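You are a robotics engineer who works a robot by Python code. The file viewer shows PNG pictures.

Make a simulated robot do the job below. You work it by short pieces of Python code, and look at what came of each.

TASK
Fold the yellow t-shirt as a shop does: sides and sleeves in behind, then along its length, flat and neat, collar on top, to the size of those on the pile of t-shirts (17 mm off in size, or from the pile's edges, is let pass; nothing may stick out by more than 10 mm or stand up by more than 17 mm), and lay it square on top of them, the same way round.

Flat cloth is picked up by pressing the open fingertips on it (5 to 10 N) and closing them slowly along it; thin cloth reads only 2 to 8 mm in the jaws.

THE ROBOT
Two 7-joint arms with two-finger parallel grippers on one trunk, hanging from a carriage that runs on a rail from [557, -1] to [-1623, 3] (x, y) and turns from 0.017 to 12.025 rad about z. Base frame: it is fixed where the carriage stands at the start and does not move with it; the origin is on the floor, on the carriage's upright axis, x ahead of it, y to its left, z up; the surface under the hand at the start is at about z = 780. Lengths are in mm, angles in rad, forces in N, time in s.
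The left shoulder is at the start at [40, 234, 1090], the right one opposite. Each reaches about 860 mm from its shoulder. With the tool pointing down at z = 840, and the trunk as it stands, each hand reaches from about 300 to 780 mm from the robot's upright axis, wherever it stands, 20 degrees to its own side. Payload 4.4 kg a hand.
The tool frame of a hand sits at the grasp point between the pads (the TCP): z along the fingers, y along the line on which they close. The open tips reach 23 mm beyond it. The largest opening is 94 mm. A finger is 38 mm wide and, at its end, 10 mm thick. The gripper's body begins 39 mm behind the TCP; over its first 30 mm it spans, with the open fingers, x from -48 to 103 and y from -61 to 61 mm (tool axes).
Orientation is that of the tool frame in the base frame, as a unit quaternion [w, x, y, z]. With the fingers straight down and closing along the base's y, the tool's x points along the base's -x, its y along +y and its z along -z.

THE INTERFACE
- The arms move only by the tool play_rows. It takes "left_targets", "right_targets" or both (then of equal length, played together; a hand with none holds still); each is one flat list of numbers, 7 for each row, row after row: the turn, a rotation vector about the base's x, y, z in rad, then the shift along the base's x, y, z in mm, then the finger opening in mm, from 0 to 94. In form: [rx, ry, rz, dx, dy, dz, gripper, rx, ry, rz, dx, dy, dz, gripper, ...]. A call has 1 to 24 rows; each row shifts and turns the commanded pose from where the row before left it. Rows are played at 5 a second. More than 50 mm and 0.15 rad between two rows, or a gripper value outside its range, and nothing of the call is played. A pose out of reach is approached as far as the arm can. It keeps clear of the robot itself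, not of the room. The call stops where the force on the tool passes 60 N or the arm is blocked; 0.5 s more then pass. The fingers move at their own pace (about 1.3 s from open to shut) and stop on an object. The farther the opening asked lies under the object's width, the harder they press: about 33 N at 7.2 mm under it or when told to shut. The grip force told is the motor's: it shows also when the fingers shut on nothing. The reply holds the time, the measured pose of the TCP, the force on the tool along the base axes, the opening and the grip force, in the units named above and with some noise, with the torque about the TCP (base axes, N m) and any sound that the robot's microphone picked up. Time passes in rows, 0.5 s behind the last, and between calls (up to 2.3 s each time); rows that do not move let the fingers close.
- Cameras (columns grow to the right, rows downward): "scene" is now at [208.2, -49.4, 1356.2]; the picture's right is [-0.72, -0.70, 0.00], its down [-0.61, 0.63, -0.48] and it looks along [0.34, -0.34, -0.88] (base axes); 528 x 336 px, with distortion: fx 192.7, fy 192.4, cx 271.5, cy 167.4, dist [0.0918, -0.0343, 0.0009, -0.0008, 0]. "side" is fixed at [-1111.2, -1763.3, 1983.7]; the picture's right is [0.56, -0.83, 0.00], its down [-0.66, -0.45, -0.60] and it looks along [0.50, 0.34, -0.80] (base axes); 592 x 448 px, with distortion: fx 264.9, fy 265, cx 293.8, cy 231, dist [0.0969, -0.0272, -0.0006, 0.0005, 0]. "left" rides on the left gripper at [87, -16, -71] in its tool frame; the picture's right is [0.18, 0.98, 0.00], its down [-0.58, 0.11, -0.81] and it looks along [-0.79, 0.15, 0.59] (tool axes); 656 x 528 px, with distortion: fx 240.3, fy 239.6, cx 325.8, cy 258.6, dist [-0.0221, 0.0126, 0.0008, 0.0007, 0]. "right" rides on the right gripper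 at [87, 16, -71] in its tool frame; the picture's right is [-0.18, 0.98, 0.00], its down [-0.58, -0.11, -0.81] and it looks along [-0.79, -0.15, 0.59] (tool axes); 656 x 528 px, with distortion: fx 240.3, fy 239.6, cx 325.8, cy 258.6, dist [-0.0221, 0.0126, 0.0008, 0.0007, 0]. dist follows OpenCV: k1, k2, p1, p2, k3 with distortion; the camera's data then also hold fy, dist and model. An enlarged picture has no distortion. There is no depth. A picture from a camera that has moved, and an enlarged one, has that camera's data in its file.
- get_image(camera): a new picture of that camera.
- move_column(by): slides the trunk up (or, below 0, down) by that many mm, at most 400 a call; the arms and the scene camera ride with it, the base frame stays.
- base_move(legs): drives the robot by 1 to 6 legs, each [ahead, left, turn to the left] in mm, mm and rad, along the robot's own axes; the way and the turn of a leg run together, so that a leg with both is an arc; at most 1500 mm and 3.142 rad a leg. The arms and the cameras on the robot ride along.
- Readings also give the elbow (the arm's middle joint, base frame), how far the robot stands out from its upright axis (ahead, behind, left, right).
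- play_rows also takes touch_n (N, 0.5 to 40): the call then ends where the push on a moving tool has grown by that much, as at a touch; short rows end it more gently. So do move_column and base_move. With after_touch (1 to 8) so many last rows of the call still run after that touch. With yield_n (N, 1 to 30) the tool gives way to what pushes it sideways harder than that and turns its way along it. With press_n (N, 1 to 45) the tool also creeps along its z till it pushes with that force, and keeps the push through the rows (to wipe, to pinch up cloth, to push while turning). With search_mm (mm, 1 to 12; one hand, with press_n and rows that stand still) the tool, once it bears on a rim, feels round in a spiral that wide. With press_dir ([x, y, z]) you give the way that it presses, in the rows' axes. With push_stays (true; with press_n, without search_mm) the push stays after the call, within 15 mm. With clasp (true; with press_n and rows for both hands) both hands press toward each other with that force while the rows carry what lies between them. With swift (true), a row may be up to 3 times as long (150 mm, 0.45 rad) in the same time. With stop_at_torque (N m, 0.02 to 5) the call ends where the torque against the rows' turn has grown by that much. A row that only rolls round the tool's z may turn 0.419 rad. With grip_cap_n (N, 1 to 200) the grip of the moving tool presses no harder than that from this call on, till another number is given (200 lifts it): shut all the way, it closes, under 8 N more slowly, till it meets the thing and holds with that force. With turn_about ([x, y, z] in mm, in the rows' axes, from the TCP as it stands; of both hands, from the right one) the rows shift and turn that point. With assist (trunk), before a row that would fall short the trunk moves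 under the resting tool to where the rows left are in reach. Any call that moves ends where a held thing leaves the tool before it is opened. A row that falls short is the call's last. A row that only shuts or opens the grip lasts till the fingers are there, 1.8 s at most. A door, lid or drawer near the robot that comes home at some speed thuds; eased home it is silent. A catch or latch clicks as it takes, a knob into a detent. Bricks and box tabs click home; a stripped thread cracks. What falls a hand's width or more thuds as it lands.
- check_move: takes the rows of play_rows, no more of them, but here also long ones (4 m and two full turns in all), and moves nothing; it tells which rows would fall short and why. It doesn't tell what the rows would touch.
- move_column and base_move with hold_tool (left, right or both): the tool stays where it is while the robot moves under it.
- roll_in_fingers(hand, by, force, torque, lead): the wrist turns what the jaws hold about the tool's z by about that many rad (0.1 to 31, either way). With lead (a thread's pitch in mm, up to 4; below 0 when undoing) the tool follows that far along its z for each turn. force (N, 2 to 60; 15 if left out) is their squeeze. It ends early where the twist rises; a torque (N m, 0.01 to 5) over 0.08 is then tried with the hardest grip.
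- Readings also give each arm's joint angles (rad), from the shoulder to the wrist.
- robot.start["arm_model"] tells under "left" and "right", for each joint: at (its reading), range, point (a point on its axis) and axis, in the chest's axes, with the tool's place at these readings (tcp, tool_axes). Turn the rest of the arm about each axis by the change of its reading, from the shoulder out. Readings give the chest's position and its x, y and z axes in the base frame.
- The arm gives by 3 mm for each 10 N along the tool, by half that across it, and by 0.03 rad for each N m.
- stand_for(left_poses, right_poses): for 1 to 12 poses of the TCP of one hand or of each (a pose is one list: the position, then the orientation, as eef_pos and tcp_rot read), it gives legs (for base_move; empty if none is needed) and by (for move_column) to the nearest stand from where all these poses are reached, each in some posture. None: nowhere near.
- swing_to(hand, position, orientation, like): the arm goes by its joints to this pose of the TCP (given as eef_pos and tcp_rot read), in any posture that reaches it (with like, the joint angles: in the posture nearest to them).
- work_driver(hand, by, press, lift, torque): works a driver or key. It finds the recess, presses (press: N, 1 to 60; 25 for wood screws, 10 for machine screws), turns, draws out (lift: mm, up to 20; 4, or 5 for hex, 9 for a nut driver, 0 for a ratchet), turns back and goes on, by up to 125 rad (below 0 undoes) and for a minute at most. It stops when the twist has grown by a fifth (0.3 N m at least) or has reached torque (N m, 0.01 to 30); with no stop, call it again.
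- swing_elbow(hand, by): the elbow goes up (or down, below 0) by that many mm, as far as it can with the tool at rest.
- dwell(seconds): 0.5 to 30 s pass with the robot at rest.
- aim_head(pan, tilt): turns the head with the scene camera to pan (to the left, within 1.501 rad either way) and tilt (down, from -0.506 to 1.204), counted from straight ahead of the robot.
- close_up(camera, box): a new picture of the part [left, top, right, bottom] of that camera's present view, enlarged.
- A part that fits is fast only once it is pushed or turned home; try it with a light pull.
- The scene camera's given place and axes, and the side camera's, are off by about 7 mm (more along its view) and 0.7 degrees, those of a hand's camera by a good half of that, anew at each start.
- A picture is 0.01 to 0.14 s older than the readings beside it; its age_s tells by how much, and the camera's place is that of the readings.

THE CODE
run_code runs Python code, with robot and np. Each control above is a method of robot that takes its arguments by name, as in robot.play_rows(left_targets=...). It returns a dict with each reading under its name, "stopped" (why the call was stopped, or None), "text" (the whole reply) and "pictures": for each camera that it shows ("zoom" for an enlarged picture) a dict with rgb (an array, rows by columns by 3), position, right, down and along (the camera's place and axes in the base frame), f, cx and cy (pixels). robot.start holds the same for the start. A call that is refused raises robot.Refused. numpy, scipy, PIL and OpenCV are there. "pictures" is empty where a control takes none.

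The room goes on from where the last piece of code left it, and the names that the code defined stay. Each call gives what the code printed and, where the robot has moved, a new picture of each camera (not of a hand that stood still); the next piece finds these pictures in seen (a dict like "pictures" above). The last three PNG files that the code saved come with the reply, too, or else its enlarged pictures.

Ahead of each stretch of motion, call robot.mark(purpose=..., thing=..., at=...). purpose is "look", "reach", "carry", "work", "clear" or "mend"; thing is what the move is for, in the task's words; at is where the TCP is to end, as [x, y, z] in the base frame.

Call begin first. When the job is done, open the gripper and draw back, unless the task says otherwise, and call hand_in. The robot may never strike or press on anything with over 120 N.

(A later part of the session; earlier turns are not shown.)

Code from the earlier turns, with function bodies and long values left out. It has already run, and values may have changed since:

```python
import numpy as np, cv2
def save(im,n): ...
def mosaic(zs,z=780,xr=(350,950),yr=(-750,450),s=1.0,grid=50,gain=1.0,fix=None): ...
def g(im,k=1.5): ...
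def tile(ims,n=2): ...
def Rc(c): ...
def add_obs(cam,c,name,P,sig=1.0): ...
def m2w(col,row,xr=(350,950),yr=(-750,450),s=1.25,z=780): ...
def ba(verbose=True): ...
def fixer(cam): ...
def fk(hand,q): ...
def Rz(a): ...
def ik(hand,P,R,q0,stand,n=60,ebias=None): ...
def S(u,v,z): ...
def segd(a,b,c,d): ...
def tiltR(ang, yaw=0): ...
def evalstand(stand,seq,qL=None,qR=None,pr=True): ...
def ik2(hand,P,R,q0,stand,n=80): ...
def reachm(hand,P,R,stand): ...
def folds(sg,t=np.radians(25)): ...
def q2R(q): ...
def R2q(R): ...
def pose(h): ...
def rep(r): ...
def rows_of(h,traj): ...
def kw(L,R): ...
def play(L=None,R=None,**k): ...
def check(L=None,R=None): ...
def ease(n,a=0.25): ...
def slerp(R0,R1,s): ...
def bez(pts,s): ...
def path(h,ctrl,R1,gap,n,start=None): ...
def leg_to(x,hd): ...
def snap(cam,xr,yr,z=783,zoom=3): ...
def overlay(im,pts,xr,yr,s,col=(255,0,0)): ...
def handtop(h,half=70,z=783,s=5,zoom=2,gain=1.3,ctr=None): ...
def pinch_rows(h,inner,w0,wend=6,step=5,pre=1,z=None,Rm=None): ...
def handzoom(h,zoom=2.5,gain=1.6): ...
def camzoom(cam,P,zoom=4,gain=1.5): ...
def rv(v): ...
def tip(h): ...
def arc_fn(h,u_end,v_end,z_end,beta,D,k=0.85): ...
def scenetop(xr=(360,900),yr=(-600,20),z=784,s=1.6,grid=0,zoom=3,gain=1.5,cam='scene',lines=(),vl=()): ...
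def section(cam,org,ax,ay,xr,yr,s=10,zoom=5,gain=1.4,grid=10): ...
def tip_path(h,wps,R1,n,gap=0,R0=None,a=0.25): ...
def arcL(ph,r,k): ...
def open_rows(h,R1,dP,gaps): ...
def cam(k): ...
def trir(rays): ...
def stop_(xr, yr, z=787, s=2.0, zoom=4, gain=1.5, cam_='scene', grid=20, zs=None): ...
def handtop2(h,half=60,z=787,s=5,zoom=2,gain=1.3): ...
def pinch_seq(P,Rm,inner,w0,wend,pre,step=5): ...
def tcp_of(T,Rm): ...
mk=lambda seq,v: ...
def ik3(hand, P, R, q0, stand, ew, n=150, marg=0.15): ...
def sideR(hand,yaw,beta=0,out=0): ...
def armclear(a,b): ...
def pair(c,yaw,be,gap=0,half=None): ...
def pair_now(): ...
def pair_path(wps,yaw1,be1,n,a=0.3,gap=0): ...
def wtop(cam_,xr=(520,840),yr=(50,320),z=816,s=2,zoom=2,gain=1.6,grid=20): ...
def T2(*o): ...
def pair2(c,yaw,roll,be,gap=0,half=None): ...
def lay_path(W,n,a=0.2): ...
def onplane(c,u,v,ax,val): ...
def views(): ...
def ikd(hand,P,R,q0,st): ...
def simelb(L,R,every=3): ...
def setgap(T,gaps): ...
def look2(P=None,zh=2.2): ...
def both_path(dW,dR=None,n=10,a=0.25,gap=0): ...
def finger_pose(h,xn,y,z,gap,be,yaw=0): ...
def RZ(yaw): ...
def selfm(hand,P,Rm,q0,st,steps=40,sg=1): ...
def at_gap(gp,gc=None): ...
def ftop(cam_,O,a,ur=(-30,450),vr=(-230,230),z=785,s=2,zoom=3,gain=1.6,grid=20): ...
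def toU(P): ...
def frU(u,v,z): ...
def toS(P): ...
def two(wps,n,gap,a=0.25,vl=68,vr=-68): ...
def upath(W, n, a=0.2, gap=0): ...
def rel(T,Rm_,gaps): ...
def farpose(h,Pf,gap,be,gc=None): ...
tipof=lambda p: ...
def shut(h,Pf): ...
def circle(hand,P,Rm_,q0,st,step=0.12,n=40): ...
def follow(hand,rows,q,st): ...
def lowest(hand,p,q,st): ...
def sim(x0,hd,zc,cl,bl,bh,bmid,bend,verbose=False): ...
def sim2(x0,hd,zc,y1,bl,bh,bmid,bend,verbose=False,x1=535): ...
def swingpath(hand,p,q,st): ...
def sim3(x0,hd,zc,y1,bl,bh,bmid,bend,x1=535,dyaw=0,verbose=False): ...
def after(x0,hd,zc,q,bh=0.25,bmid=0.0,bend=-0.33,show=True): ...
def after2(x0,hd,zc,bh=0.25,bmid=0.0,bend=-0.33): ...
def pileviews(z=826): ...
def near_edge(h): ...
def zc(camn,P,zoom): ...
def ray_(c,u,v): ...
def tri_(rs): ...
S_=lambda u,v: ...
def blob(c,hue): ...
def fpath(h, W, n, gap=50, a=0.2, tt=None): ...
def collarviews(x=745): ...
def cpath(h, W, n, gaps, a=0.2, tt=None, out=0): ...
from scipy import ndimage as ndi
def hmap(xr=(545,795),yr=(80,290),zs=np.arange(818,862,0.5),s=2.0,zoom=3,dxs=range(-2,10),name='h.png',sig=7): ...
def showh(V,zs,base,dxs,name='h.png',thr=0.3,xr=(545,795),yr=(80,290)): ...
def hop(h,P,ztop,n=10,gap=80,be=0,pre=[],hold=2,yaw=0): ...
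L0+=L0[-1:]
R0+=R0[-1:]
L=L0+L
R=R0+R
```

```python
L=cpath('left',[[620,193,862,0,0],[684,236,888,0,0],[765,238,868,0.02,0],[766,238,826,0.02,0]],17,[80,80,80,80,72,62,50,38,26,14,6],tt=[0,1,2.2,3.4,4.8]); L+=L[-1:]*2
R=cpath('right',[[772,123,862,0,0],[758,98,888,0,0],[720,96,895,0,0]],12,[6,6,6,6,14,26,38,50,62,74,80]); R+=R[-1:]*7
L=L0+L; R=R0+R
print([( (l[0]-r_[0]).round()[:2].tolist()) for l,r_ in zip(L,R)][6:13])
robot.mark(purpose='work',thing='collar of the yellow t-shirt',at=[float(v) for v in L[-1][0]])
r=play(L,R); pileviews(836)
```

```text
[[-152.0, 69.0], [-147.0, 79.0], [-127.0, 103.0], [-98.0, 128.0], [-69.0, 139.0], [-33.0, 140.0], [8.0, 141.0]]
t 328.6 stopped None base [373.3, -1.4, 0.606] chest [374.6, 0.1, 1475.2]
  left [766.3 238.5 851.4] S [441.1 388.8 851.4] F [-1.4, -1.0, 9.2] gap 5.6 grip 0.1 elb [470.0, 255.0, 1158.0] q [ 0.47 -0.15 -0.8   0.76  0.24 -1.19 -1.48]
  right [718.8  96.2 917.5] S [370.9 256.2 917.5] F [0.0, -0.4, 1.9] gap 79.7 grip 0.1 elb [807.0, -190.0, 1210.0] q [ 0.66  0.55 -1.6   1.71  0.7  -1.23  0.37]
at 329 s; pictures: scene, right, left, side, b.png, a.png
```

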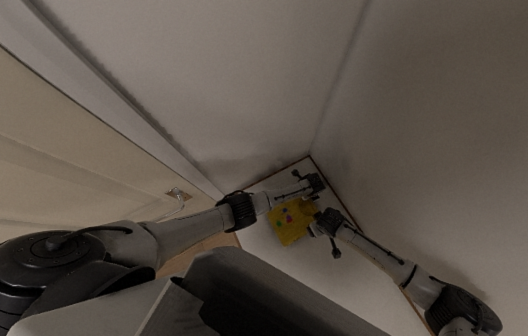

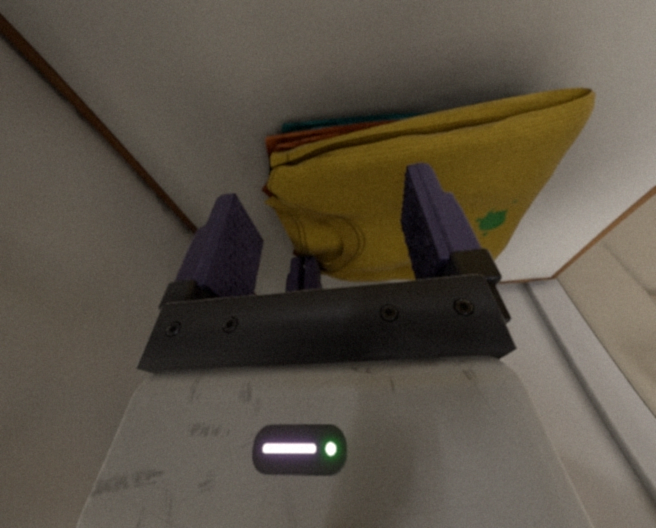

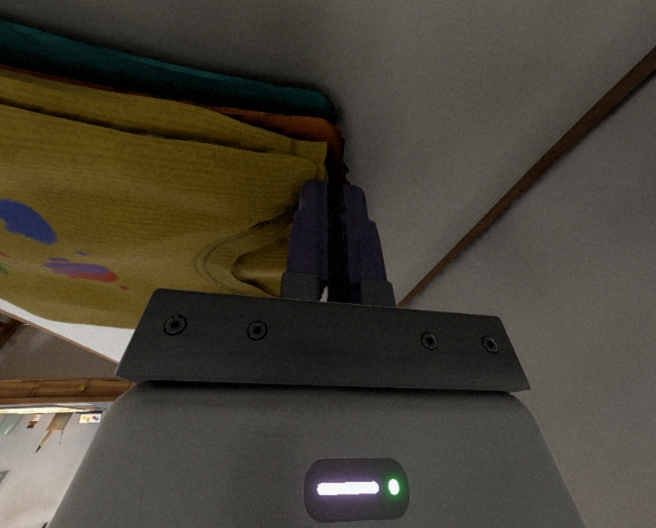

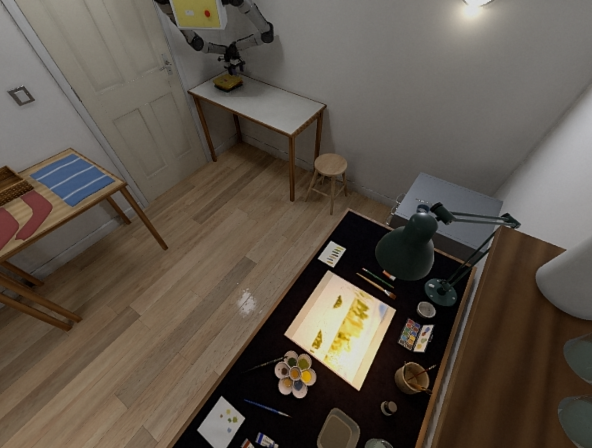

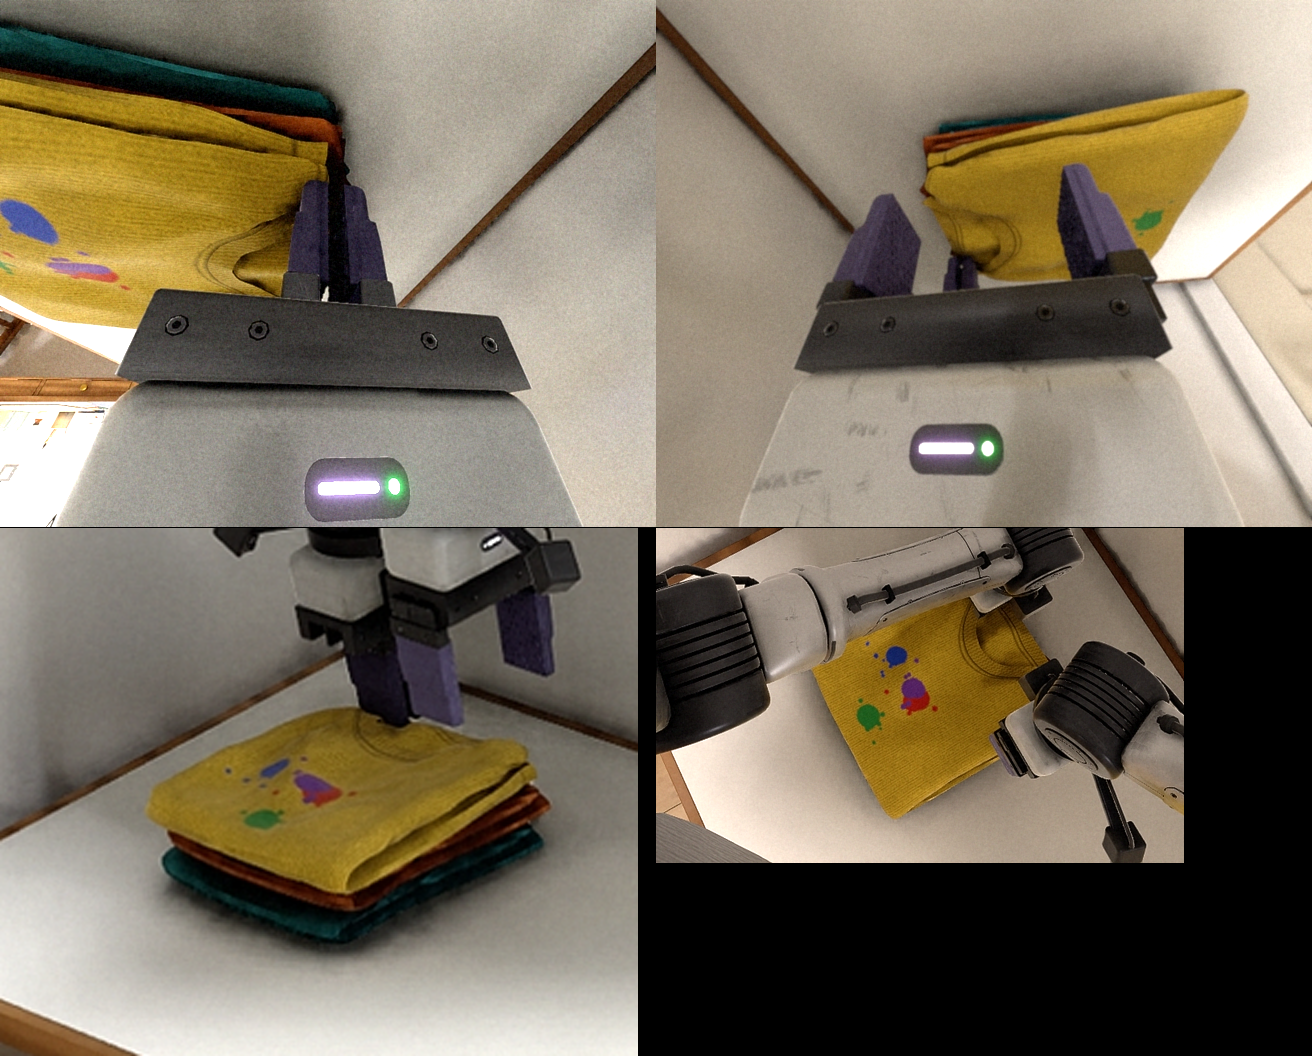

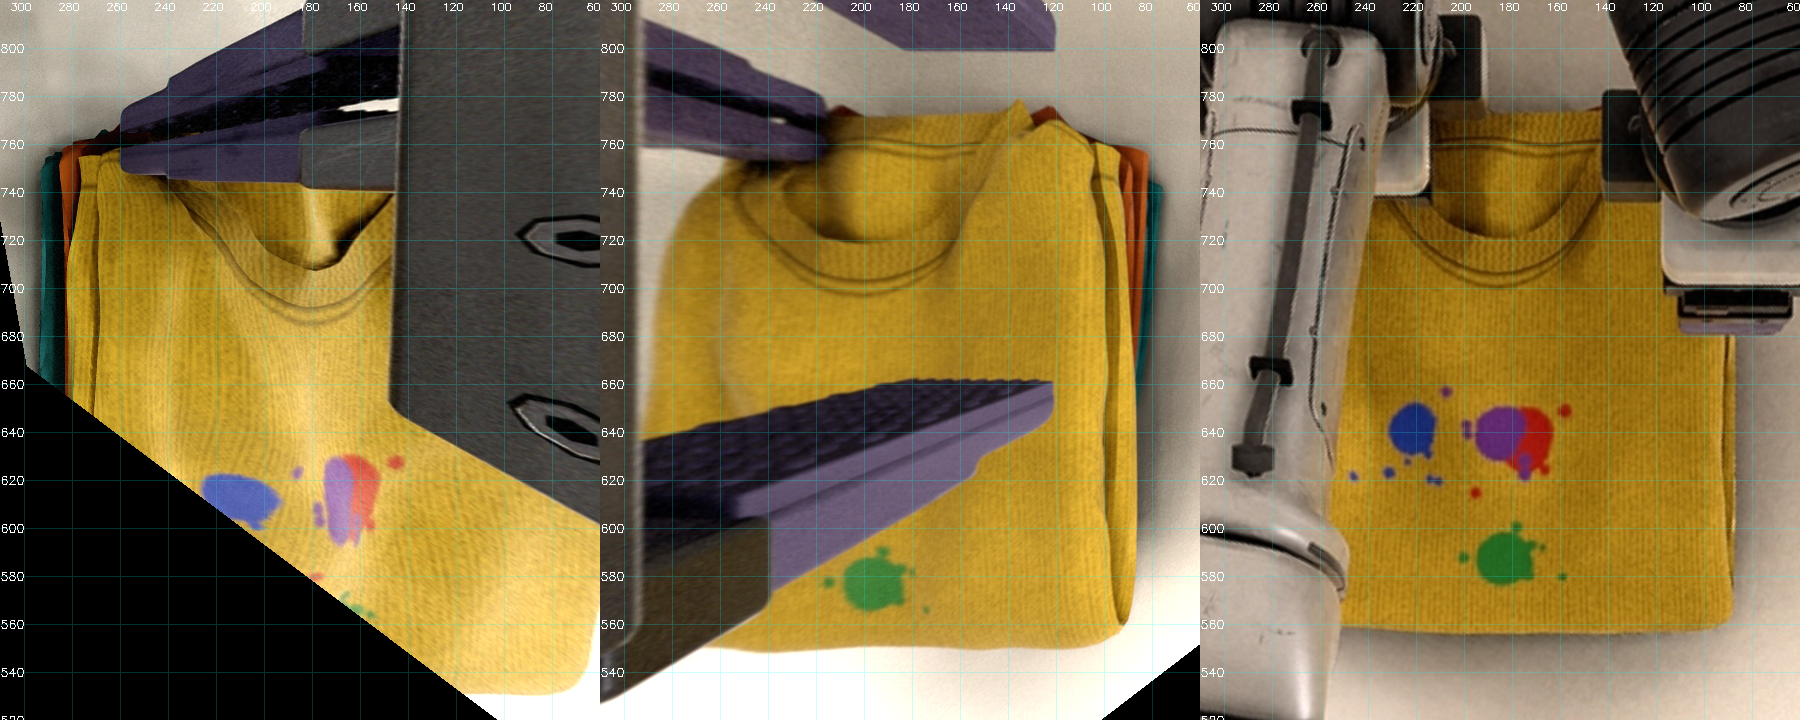

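```python
L=cpath('left',[[766,239,862,0.02,0],[752,256,888,0,0],[720,272,895,0,0]],11,[6,6,6,6,14,26,38,50,62,74,80]); L+=L[-1:]
check(L,None)
robot.mark(purpose='clear',thing='yellow t-shirt',at=[float(v) for v in L[-1][0]])
r=play(L,None); pileviews(842)
```

```text
left_targets 12 max step 12.8 0.01
every row is in reach
t 331.6 stopped None base [373.3, -1.4, 0.606] chest [374.6, 0.0, 1475.3]
  left [718.4 271.8 914.7] S [399.3 429.5 914.7] F [-0.8, -1.1, 0.7] gap 80.3 grip 0.1 elb [396.0, 293.0, 1129.0] q [ 0.34  0.04 -0.75  1.28  0.26 -1.5  -1.48]
  right [718.9  95.9 917.7] S [370.9 255.9 917.7] F [-0.8, -0.3, 1.1] gap 79.7 grip 0.2 elb [807.0, -190.0, 1211.0] q [ 0.66  0.55 -1.6   1.71  0.7  -1.23  0.37]
at 332 s; pictures: scene, left, side, b.png, a.png
```

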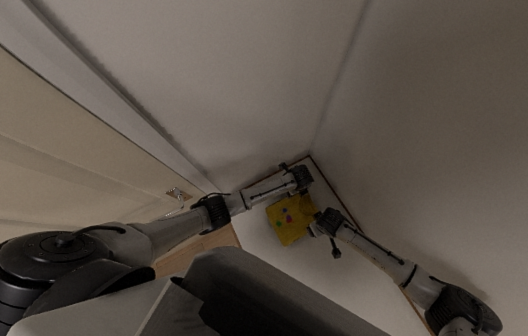

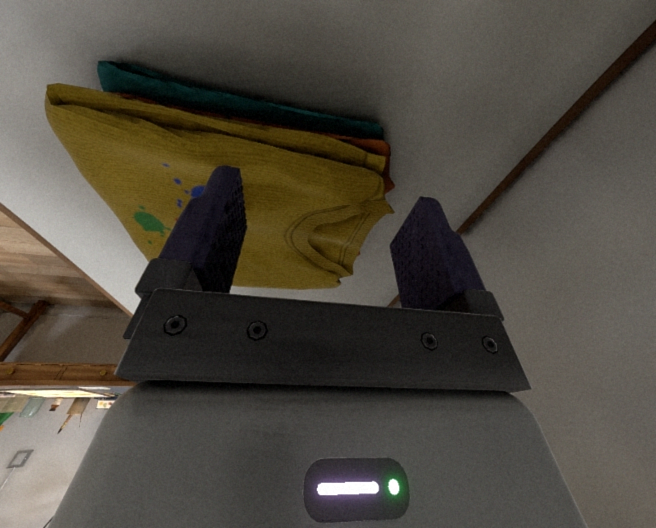

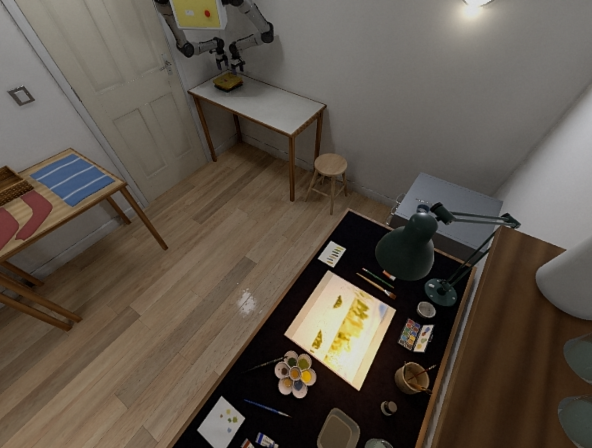

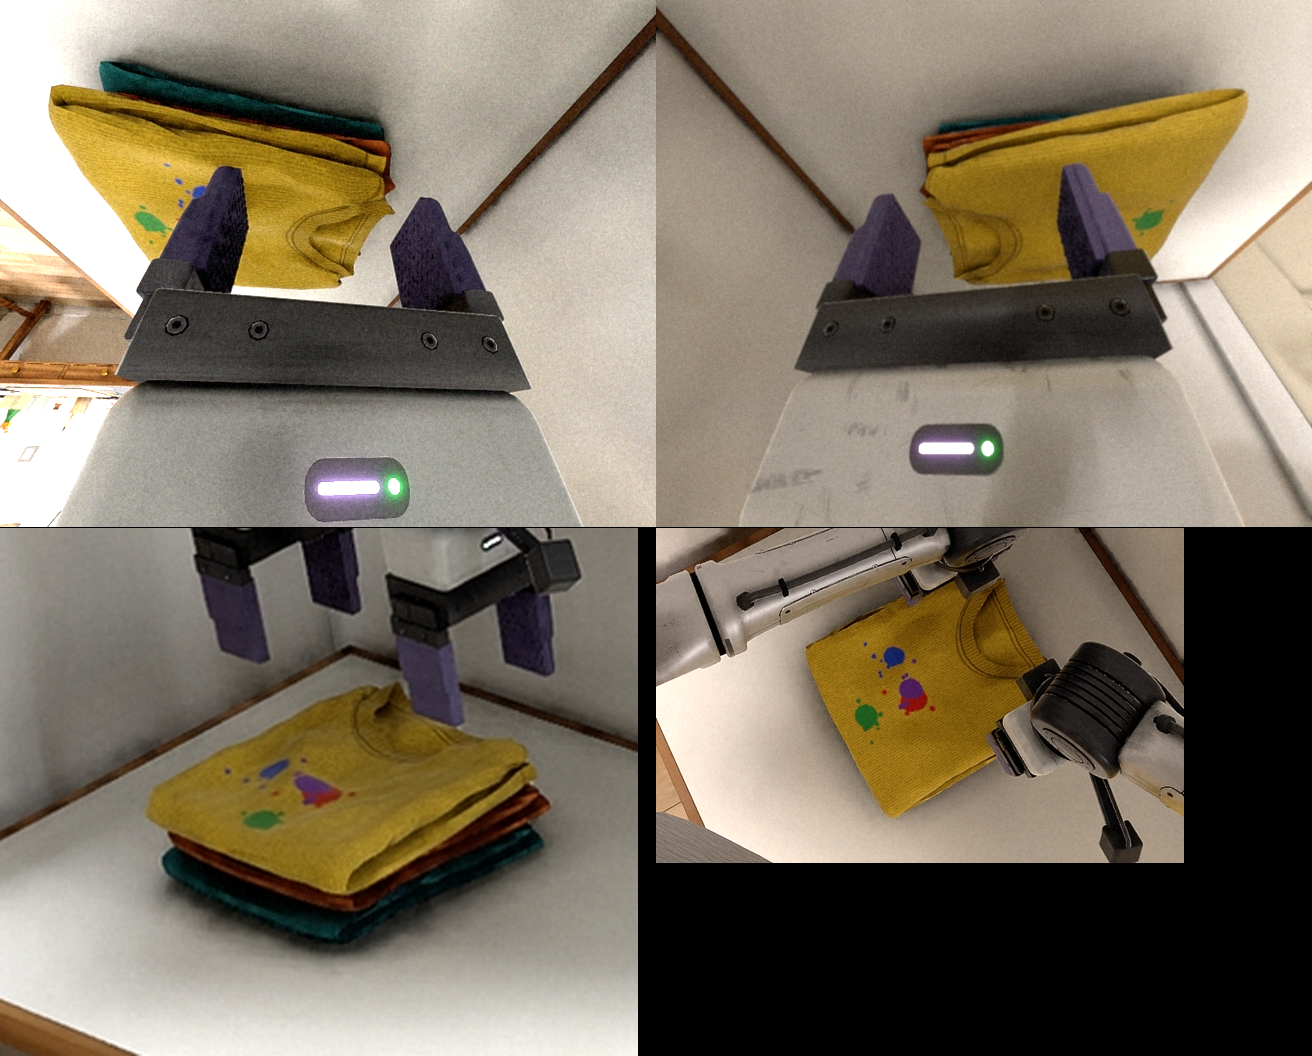

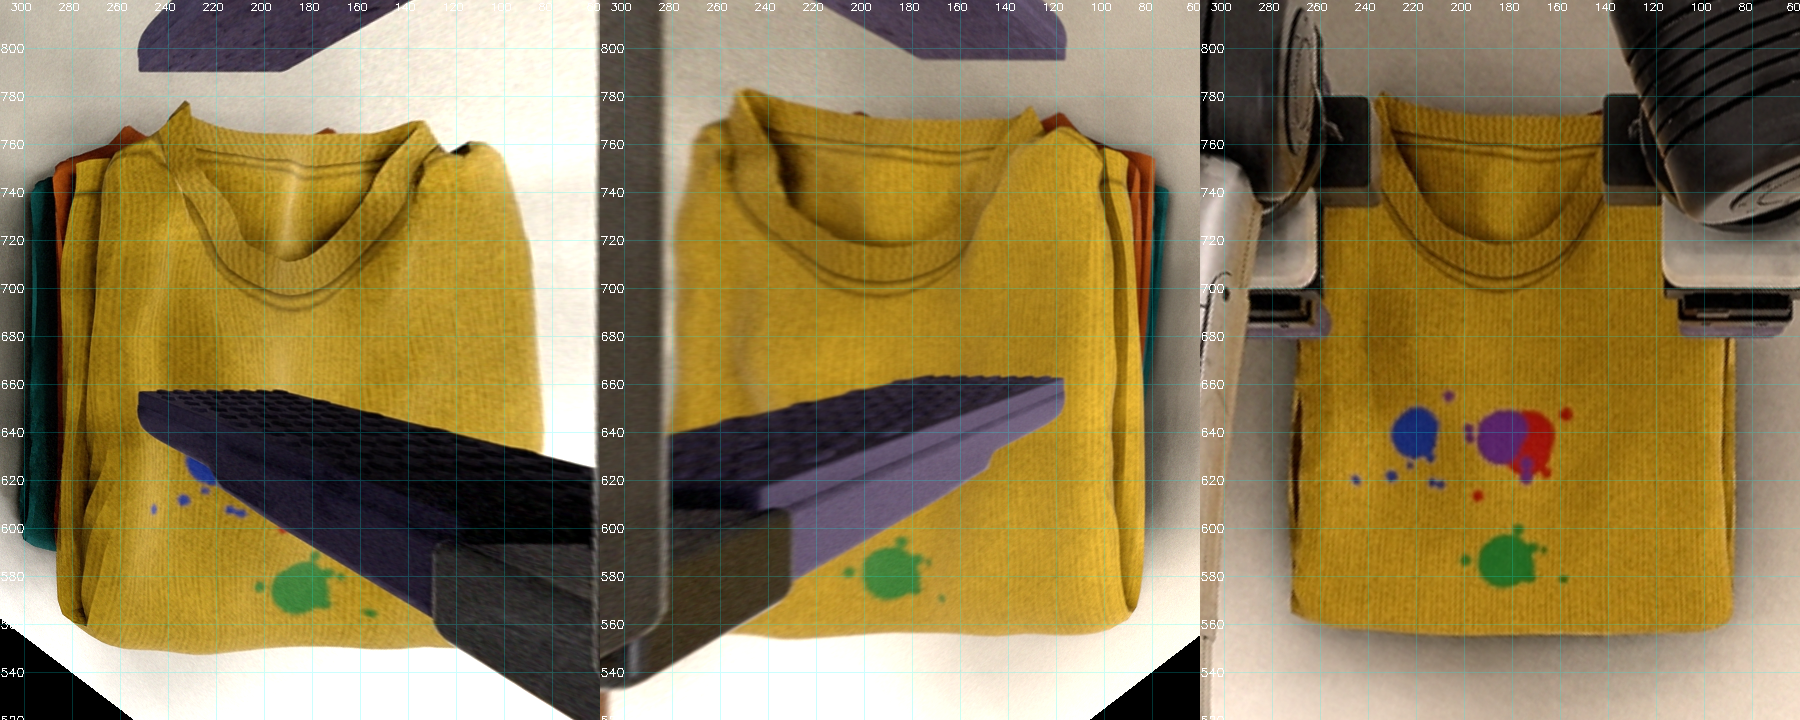

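```python
xr_,yr_=(655,700),(75,290); s_=6
S={}
for cn in('left','right'):
    Zs=[snap(cn,xr_,yr_,840,6)[1] for _ in range(3)]
    S[cn]=np.mean([mosaic(q,z=840,xr=xr_,yr=yr_,s=s_,grid=0,gain=2,fix=fixer(cn)) for q in Zs],0)
def hp2(im):
    a=np.log(im.astype(np.float32)[...,:2].sum(-1)+8); a=ndi.gaussian_filter(a,(6,1.2))-ndi.gaussian_filter(a,(6,9)); return a
v=[S[k].astype(np.uint8) for k in S]+[np.clip(128+hp2(S[k])*3500,0,255).astype(np.uint8)[...,None].repeat(3,2) for k in S]
save(np.vstack(v),'h.png')
```

```text
at 332 s; pictures: h.png
```

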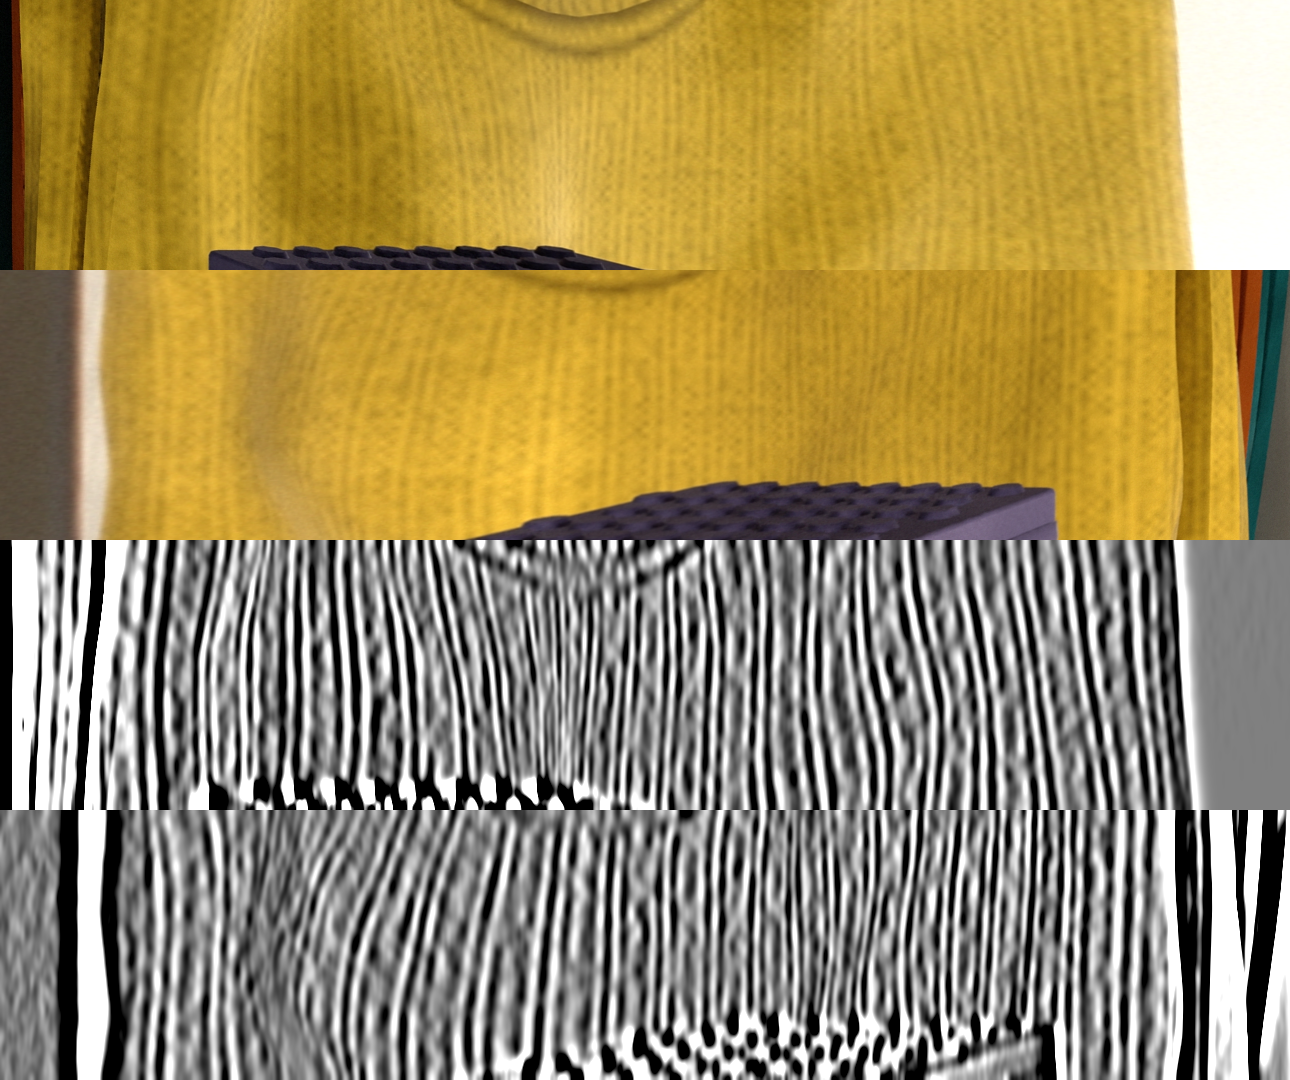

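```python
CL=np.array(pose('left')[0])+pose('left')[1]@[87,-16,-71]; CR=np.array(pose('right')[0])+pose('right')[1]@[87,16,-71]
def sig(cn,x):
    a=np.log(S[cn].astype(np.float32)[...,:2].sum(-1)+8); a=ndi.gaussian_filter(a,(7,1.3))-ndi.gaussian_filter(a,(7,12))
    a=a[int((xr_[1]-x)*s_)]; return a/np.sqrt(ndi.gaussian_filter1d(a*a,25)+1e-7)
def prof(x,dx=5):
    a,b=sig('left',x),sig('right',x+dx); ys=np.arange(266,96,-0.5); zs=np.arange(828,856,0.04)
    yl=CL[1]+(ys[:,None]-CL[1])*(CL[2]-840)/(CL[2]-zs[None]); yr2=CR[1]+(ys[:,None]-CR[1])*(CR[2]-840)/(CR[2]-zs[None])
    gi=np.arange(len(a)); c=(np.interp((yr_[1]-yl)*s_,gi,a)-np.interp((yr_[1]-yr2)*s_,gi,b))**2; c=np.minimum(c,3)
    ks=np.arange(-6,7); n=len(zs); D=np.zeros((n,len(ks))); D+=c[0][:,None]; B=[]
    pen=0.16*(ks[:,None]-ks[None])**2
    for i in range(1,len(ys)):
        T=D[:,:,None]+pen[None]; bi=T.argmin(1); T=T.min(1); N=np.full_like(D,1e9); Bi=np.zeros(D.shape,int)
        for j,k in enumerate(ks):
            src=np.arange(n)-k; ok=(src>=0)&(src<n); N[ok,j]=T[src[ok],j]+0.004*k*k; Bi[ok,j]=bi[src[ok],j]
        D=N+c[i][:,None]
        if abs(ys[i]-184)<0.1: D[abs(zs-837)>2.5]=1e9
        B.append(Bi)
    p,j=np.unravel_index(D.argmin(),D.shape); o=[p]; tot=D.min()
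    for Bi in B[::-1]:
        jj=Bi[p,j]; p=p-ks[j]; j=jj; o.append(p)
    return ys,zs[o[::-1]],tot/len(ys)
print('y   ',np.arange(265,96,-10))
for x in(668,674,680,686):
    ys,z,t=prof(x); print(x,(z[2::20]-800).round().astype(int),round(t,2))
```

```text
y    [265 255 245 235 225 215 205 195 185 175 165 155 145 135 125 115 105]
668 [43 43 42 46 48 47 44 40 37 37 37 38 41 42 43 45 46] 0.29
674 [49 49 49 49 47 46 44 40 37 37 37 38 40 42 43 44 45] 0.28
680 [43 42 42 45 47 45 43 40 38 37 37 38 40 42 43 44 45] 0.26
686 [43 43 45 46 45 44 42 40 38 37 37 39 39 41 42 43 45] 0.23
at 332 s; pictures: none, as the robot has not moved
```

```python
def strips():
    global S,xr_,yr_,CL,CR,SG
    xr_,yr_=(550,790),(75,290); S={}; SG={}
    for cn in('left','right'):
        Zs=[snap(cn,xr_,yr_,840,6)[1] for _ in range(2)]
        S[cn]=np.mean([mosaic(q,z=840,xr=xr_,yr=yr_,s=s_,grid=0,gain=2,fix=fixer(cn)) for q in Zs],0)
        im=S[cn].astype(np.float32); ok=(im[...,0]>im[...,2]*1.6)&(im[...,1]>im[...,2]*1.4)&(im[...,1]>0.6*im[...,0])
        ok=ndi.binary_erosion(ndi.binary_closing(ok,iterations=2),iterations=8)
        a=np.log(im[...,:2].sum(-1)+8); a=ndi.gaussian_filter(a,(7,1.3))-ndi.gaussian_filter(a,(7,12)); a=a*ok
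        a=a/np.sqrt(ndi.gaussian_filter1d(a*a,25,axis=1)/np.maximum(ndi.gaussian_filter1d(ok*1.0,25,axis=1),0.05)+1e-7); a[~ok]=np.nan; SG[cn]=a
    CL=np.array(pose('left')[0])+pose('left')[1]@[87,-16,-71]; CR=np.array(pose('right')[0])+pose('right')[1]@[87,16,-71]
def prof2(x,dx=5):
    a,b=SG['left'][int((xr_[1]-x)*s_)],SG['right'][int((xr_[1]-x-dx)*s_)]; ys=np.arange(266,96,-0.5); zs=np.arange(826,858,0.04)
    yl=CL[1]+(ys[:,None]-CL[1])*(CL[2]-840)/(CL[2]-zs[None]); yr2=CR[1]+(ys[:,None]-CR[1])*(CR[2]-840)/(CR[2]-zs[None])
    gi=np.arange(len(a)); c=(np.interp((yr_[1]-yl)*s_,gi,a)-np.interp((yr_[1]-yr2)*s_,gi,b))**2; bad=np.isnan(c); c=np.minimum(c,3); c[bad]=0.7
    ks=np.arange(-6,7); n=len(zs); D=np.zeros((n,len(ks))); D+=c[0][:,None]; B=[]; pen=0.25*(ks[:,None]-ks[None])**2
    for i in range(1,len(ys)):
        T=D[:,:,None]+pen[None]; bi=T.argmin(1); T=T.min(1); N=np.full_like(D,1e9); Bi=np.zeros(D.shape,int)
        for j,k in enumerate(ks):
            src=np.arange(n)-k; ok=(src>=0)&(src<n); N[ok,j]=T[src[ok],j]+0.006*k*k; Bi[ok,j]=bi[src[ok],j]
        D=N+c[i][:,None]; B.append(Bi)
    p,j=np.unravel_index(D.argmin(),D.shape); o=[p]
    for Bi in B[::-1]:
        jj=Bi[p,j]; p=p-ks[j]; j=jj; o.append(p)
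    o=np.array(o[::-1]); z=zs[o]; z[bad[np.arange(len(ys)),o]]=np.nan; return z
def htable(xs):
    print('y  ',' '.join('%3d'%v for v in np.arange(265,96,-10)))
    for x in xs:
        Zs=np.array([prof2(x+d) for d in(-3,-1.5,0,1.5,3)])[:,2::20]
        import warnings; warnings.simplefilter('ignore')
        m=np.nanmedian(Zs,0); q=(abs(Zs-m)<1.3).sum(0)
        print(x,' '.join('  .' if np.isnan(v) else ('%3d'%round(v-800) if k>=3 else '%2d?'%round(v-800)) for v,k in zip(m,q)))
strips(); htable([750,735,720,705,690,678,666,610,598,586,574])
```

```text
y   265 255 245 235 225 215 205 195 185 175 165 155 145 135 125 115 105
750  31  33  34  32 34? 36? 36? 38? 38? 36? 34? 34? 41? 41? 41? 40? 33?
735  40  41  38  37 33? 34? 35? 35? 36?  35 31? 37? 40? 39? 41? 41? 37?
720  41  42  42  44  43  41  37  37  37 40?  40 42?  41  41  42  43  44
705  42  42  43  42  41  40  41  38  36  35  35  39  40  40  41  42  44
690  41  45  45  45  44  43  42  39  38  37  37  39  39  40  42  43  45
678  43  42  42  45  46  45  43  40  38  37  37  38  40  42  43  44  45
666  43  43  42  41  41  40  38  37  37  37  37  39  42  42  44  45  46
610   .   .   .   .   .   .   .   .   .   .   .   .   .   .   .   .   .
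598   .   . 34?   .   .   .   . 27?  27   .   .   .   .   .   .   .   .
586 34?  37 37?   .   .   . 38? 39? 29? 38? 32?   .   .   .   .   .   .
574  42  42  42  41   .  40  38   .   .   .  35  37   .   .   .   .   .
at 332 s; pictures: 1949_zoom.png, 1950_zoom.png, 1951_zoom.png
```

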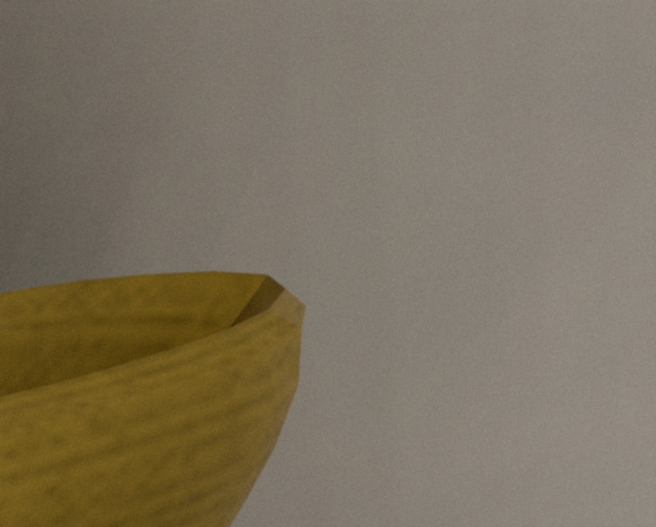

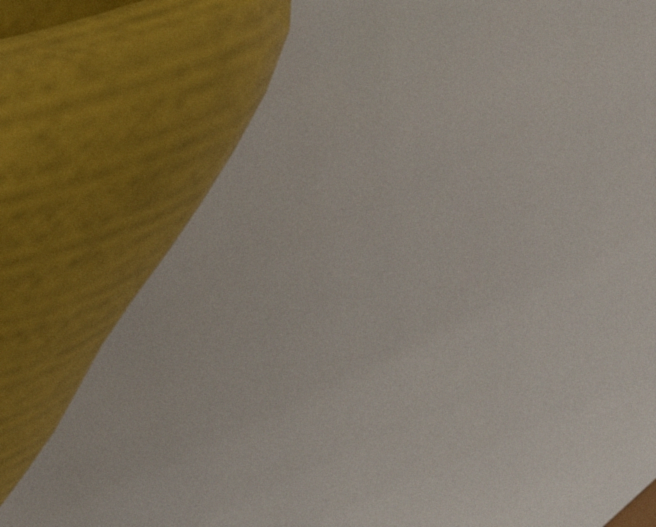

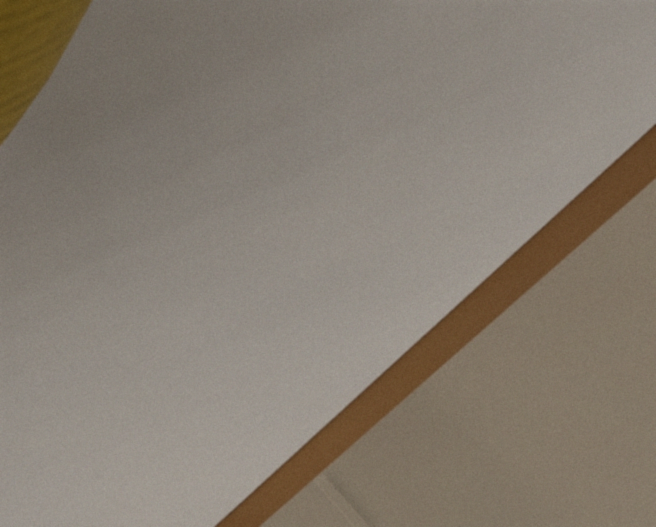

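```python
L=cpath('left',[[680,245,886,0,0],[655,226,864,0,0],[655,226,830,0,0]],13,[80,72,62,52,42,34,30],tt=[0,1,2,3.3]); L+=L[-1:]*4
R=cpath('right',[[675,98,888,0,0],[642,104,864,0,0],[642,104,829,0,0]],13,[80,72,62,52,44,40],tt=[0,1,2,3.3]); R+=R[-1:]*4
check(L,R); simelb(L,R,6)
robot.mark(purpose='work',thing='folds of the yellow t-shirt',at=[float(v) for v in L[-1][0]])
r=play(L,R); pileviews(832)
```

```text
left_targets 17 max step 14.3 0.001
right_targets 17 max step 15.2 0.001
every row is in reach
5 0 0 [ 344.  279. 1111.] [ 779. -175. 1185.] [ 0.19  0.09 -0.8   1.44  0.2  -1.51 -1.41] [ 0.59  0.46 -1.64  1.72  0.59 -1.27  0.48]
11 0 0 [ 344.  269. 1110.] [ 757. -162. 1168.] [ 0.18  0.07 -0.81  1.3   0.18 -1.38 -1.41] [ 0.54  0.4  -1.66  1.56  0.55 -1.17  0.46]
16 0 0 [ 345.  269. 1110.] [ 756. -162. 1167.] [ 0.18  0.07 -0.81  1.29  0.18 -1.37 -1.42] [ 0.54  0.4  -1.66  1.55  0.55 -1.16  0.46]
t 335.0 stopped None base [373.3, -1.4, 0.606] chest [374.7, 0.0, 1475.4]
  left [655.9 226.1 855.2] S [330.2 394.7 855.2] F [-2.4, 0.4, 8.4] gap 29.9 grip 0.2 elb [346.0, 271.0, 1111.0] q [ 0.19  0.07 -0.82  1.29  0.2  -1.38 -1.42]
  right [642.2 104.4 854.3] S [296.7 276.9 854.3] F [0.1, -3.1, 10.9] gap 39.6 grip 0.1 elb [757.0, -162.0, 1168.0] q [ 0.54  0.4  -1.66  1.56  0.56 -1.17  0.46]
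at 335 s; pictures: scene, right, left, side, b.png, a.png
```

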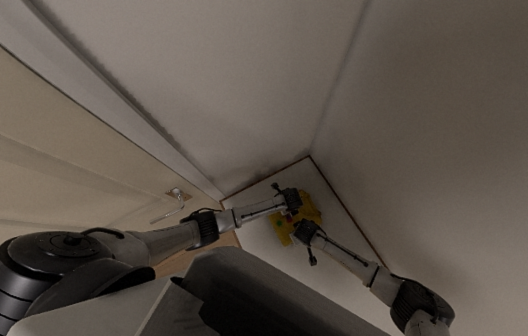

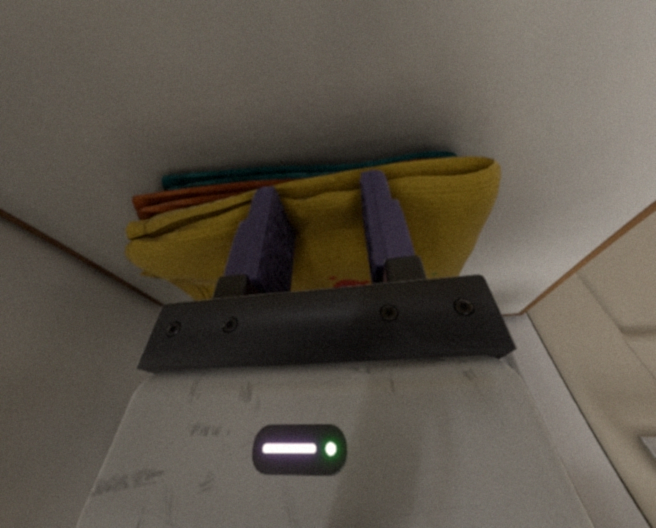

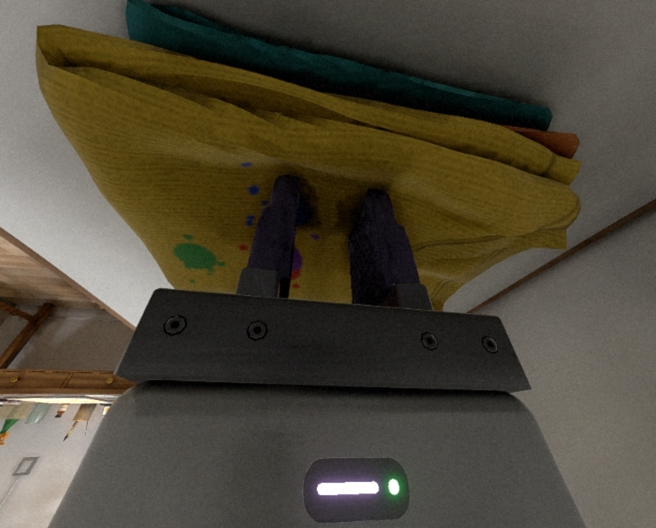

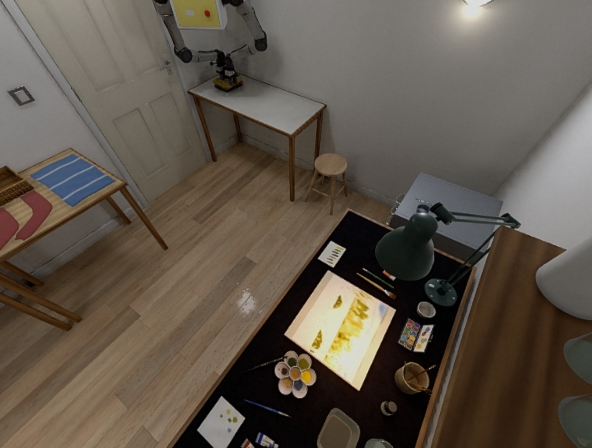

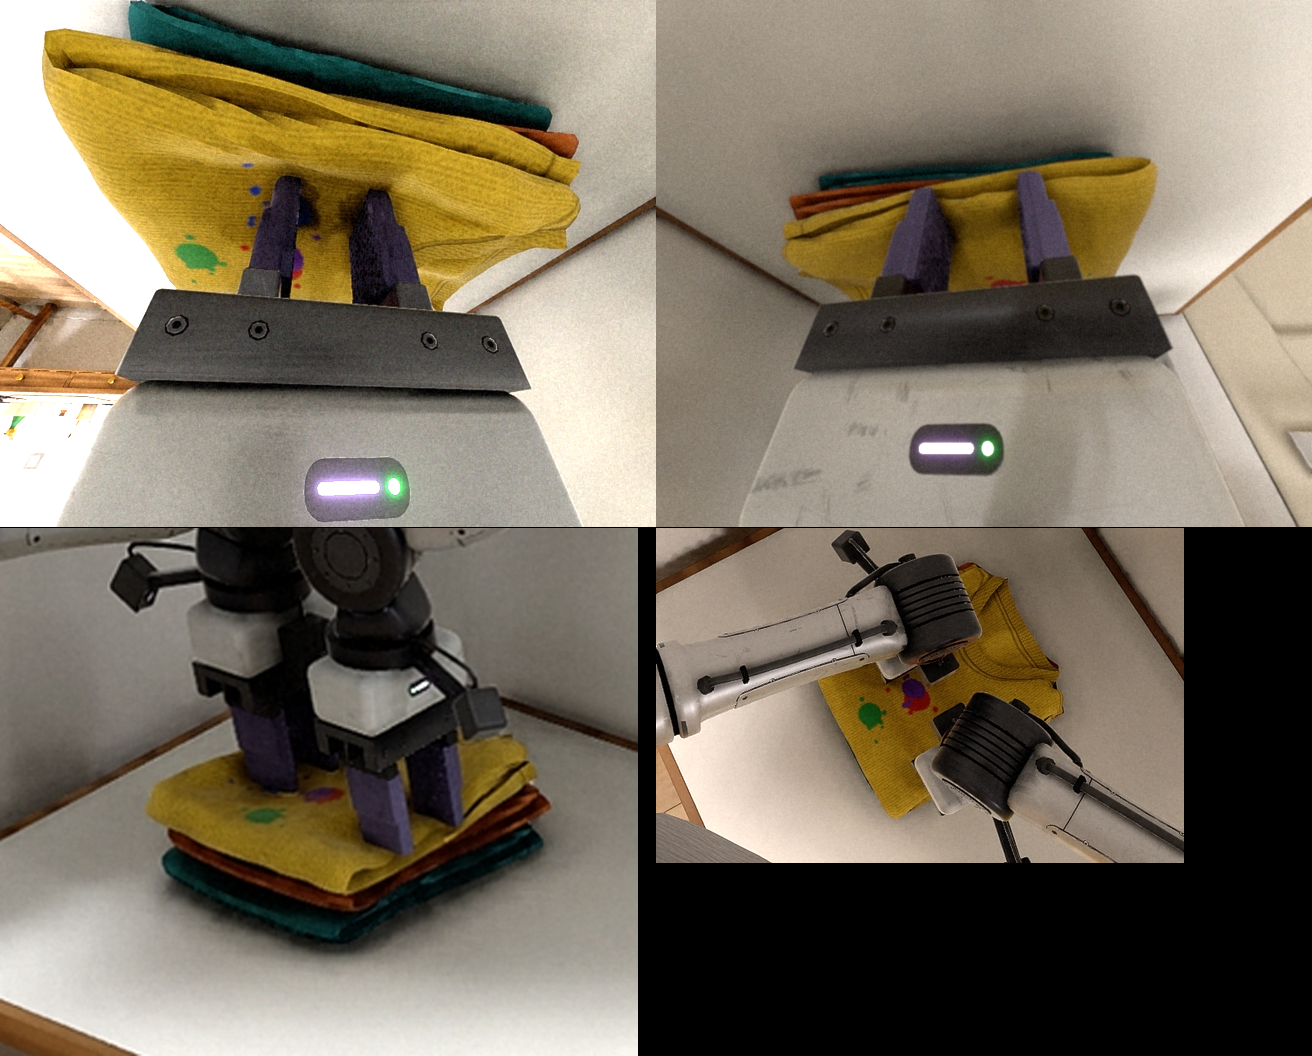

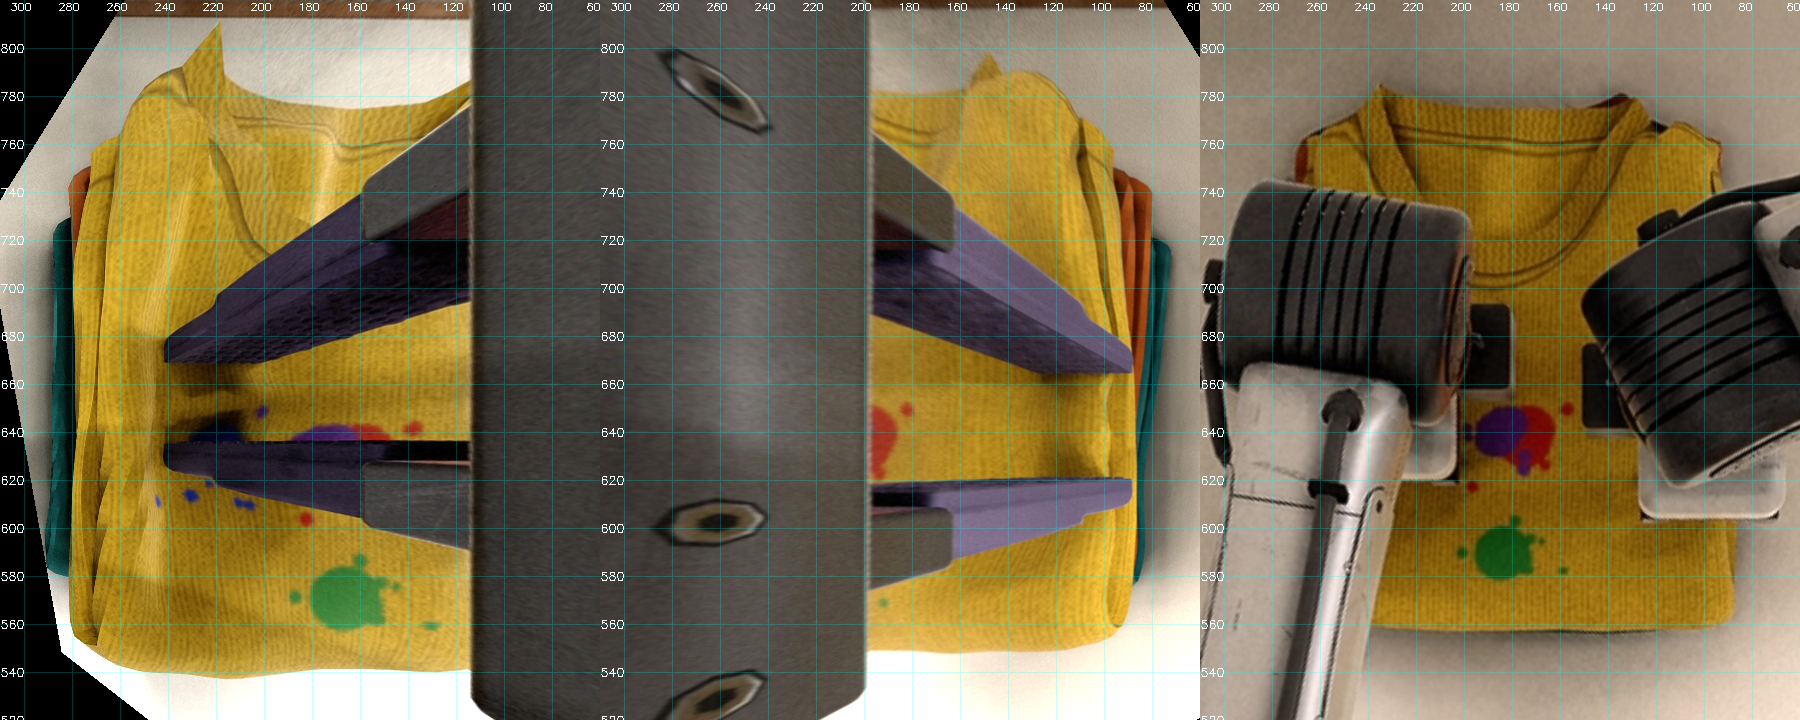

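```python
L=cpath('left',[[656,227,864,0,0],[652,250,892,0,0],[648,268,905,0,0]],11,[30,30,30,36,48,60,72,84,94]); L+=L[-1:]
R=cpath('right',[[642,104,864,0,0],[644,100,892,0,0],[648,96,905,0,0]],11,[40,40,40,46,56,66,76,86,94]); R+=R[-1:]
check(L,R); simelb(L,R,4)
robot.mark(purpose='clear',thing='yellow t-shirt',at=[float(v) for v in L[-1][0]])
r=play(L,R)
strips(); htable([700,688,676,664,652,640,628,616,604,592,580]); pileviews(842)
```

```text
left_targets 12 max step 11.4 0.006
right_targets 12 max step 8.7 0.002
every row is in reach
3 0 0 [ 339.  277. 1110.] [ 767. -168. 1175.] [ 0.18  0.1  -0.81  1.42  0.2  -1.47 -1.4 ] [ 0.56  0.43 -1.65  1.65  0.56 -1.24  0.49]
7 0 0 [ 329.  296. 1112.] [ 780. -177. 1185.] [ 0.19  0.15 -0.78  1.54  0.24 -1.56 -1.41] [ 0.59  0.47 -1.64  1.77  0.58 -1.31  0.51]
11 0 0 [ 324.  306. 1114.] [ 786. -183. 1191.] [ 0.19  0.18 -0.76  1.57  0.26 -1.59 -1.43] [ 0.6   0.49 -1.63  1.82  0.59 -1.34  0.52]
t 338.1 stopped None base [373.3, -1.4, 0.606] chest [374.5, -0.1, 1474.9]
  left [646.8 267.  925.7] S [327.9 436.5 925.7] F [-0.9, 0.1, 0.2] gap 94.0 grip 0.0 elb [322.0, 303.0, 1113.0] q [ 0.18  0.18 -0.76  1.57  0.25 -1.58 -1.43]
  right [648.2  95.5 925.2] S [301.1 267.1 925.2] F [-0.3, 0.8, 1.7] gap 94.0 grip 0.2 elb [787.0, -182.0, 1191.0] q [ 0.61  0.5  -1.64  1.82  0.6  -1.32  0.52]
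y   265 255 245 235 225 215 205 195 185 175 165 155 145 135 125 115 105
700  34 38?  40  40  40  39  39  38  36  35  35  38  39  39  40  42  44
688  43  42  40  41  42  42  41  39  38  37  37  38  39  40  41  42  44
676  43  42  40  43  45  44  44  40  38  37  37  38  40  42  42  43  44
664 43?  42  40  39  38  38  36  38  37  37  37  38  41  42  43  45 45?
652   .  44  45 44?  45  46  43  40  37  37  37  39  41  41  44  46  46
640  42 43? 44? 44?   . 44?  43 40?   .   .  38  39  40  43  45  45  45
628  42  41  38 38?   .   .  42   .   .   . 37?  39  42  45  45  45  45
616 38? 39?  38 37?  38  40 40?  39 39?   . 38?  40  44  46  44  43  44
604 36? 38?  38  37  37  39  41 41?  39  38  39  42  44  44  43  43  43
592  45  42  39  38  38  39  39  40  39  38  40  42  44  43  43  43  43
580  45  43  41  40  40  40 39?   .   .   .  41  43  43  43  43  44  44
at 338 s; pictures: scene, right, left, side, b.png, a.png
```

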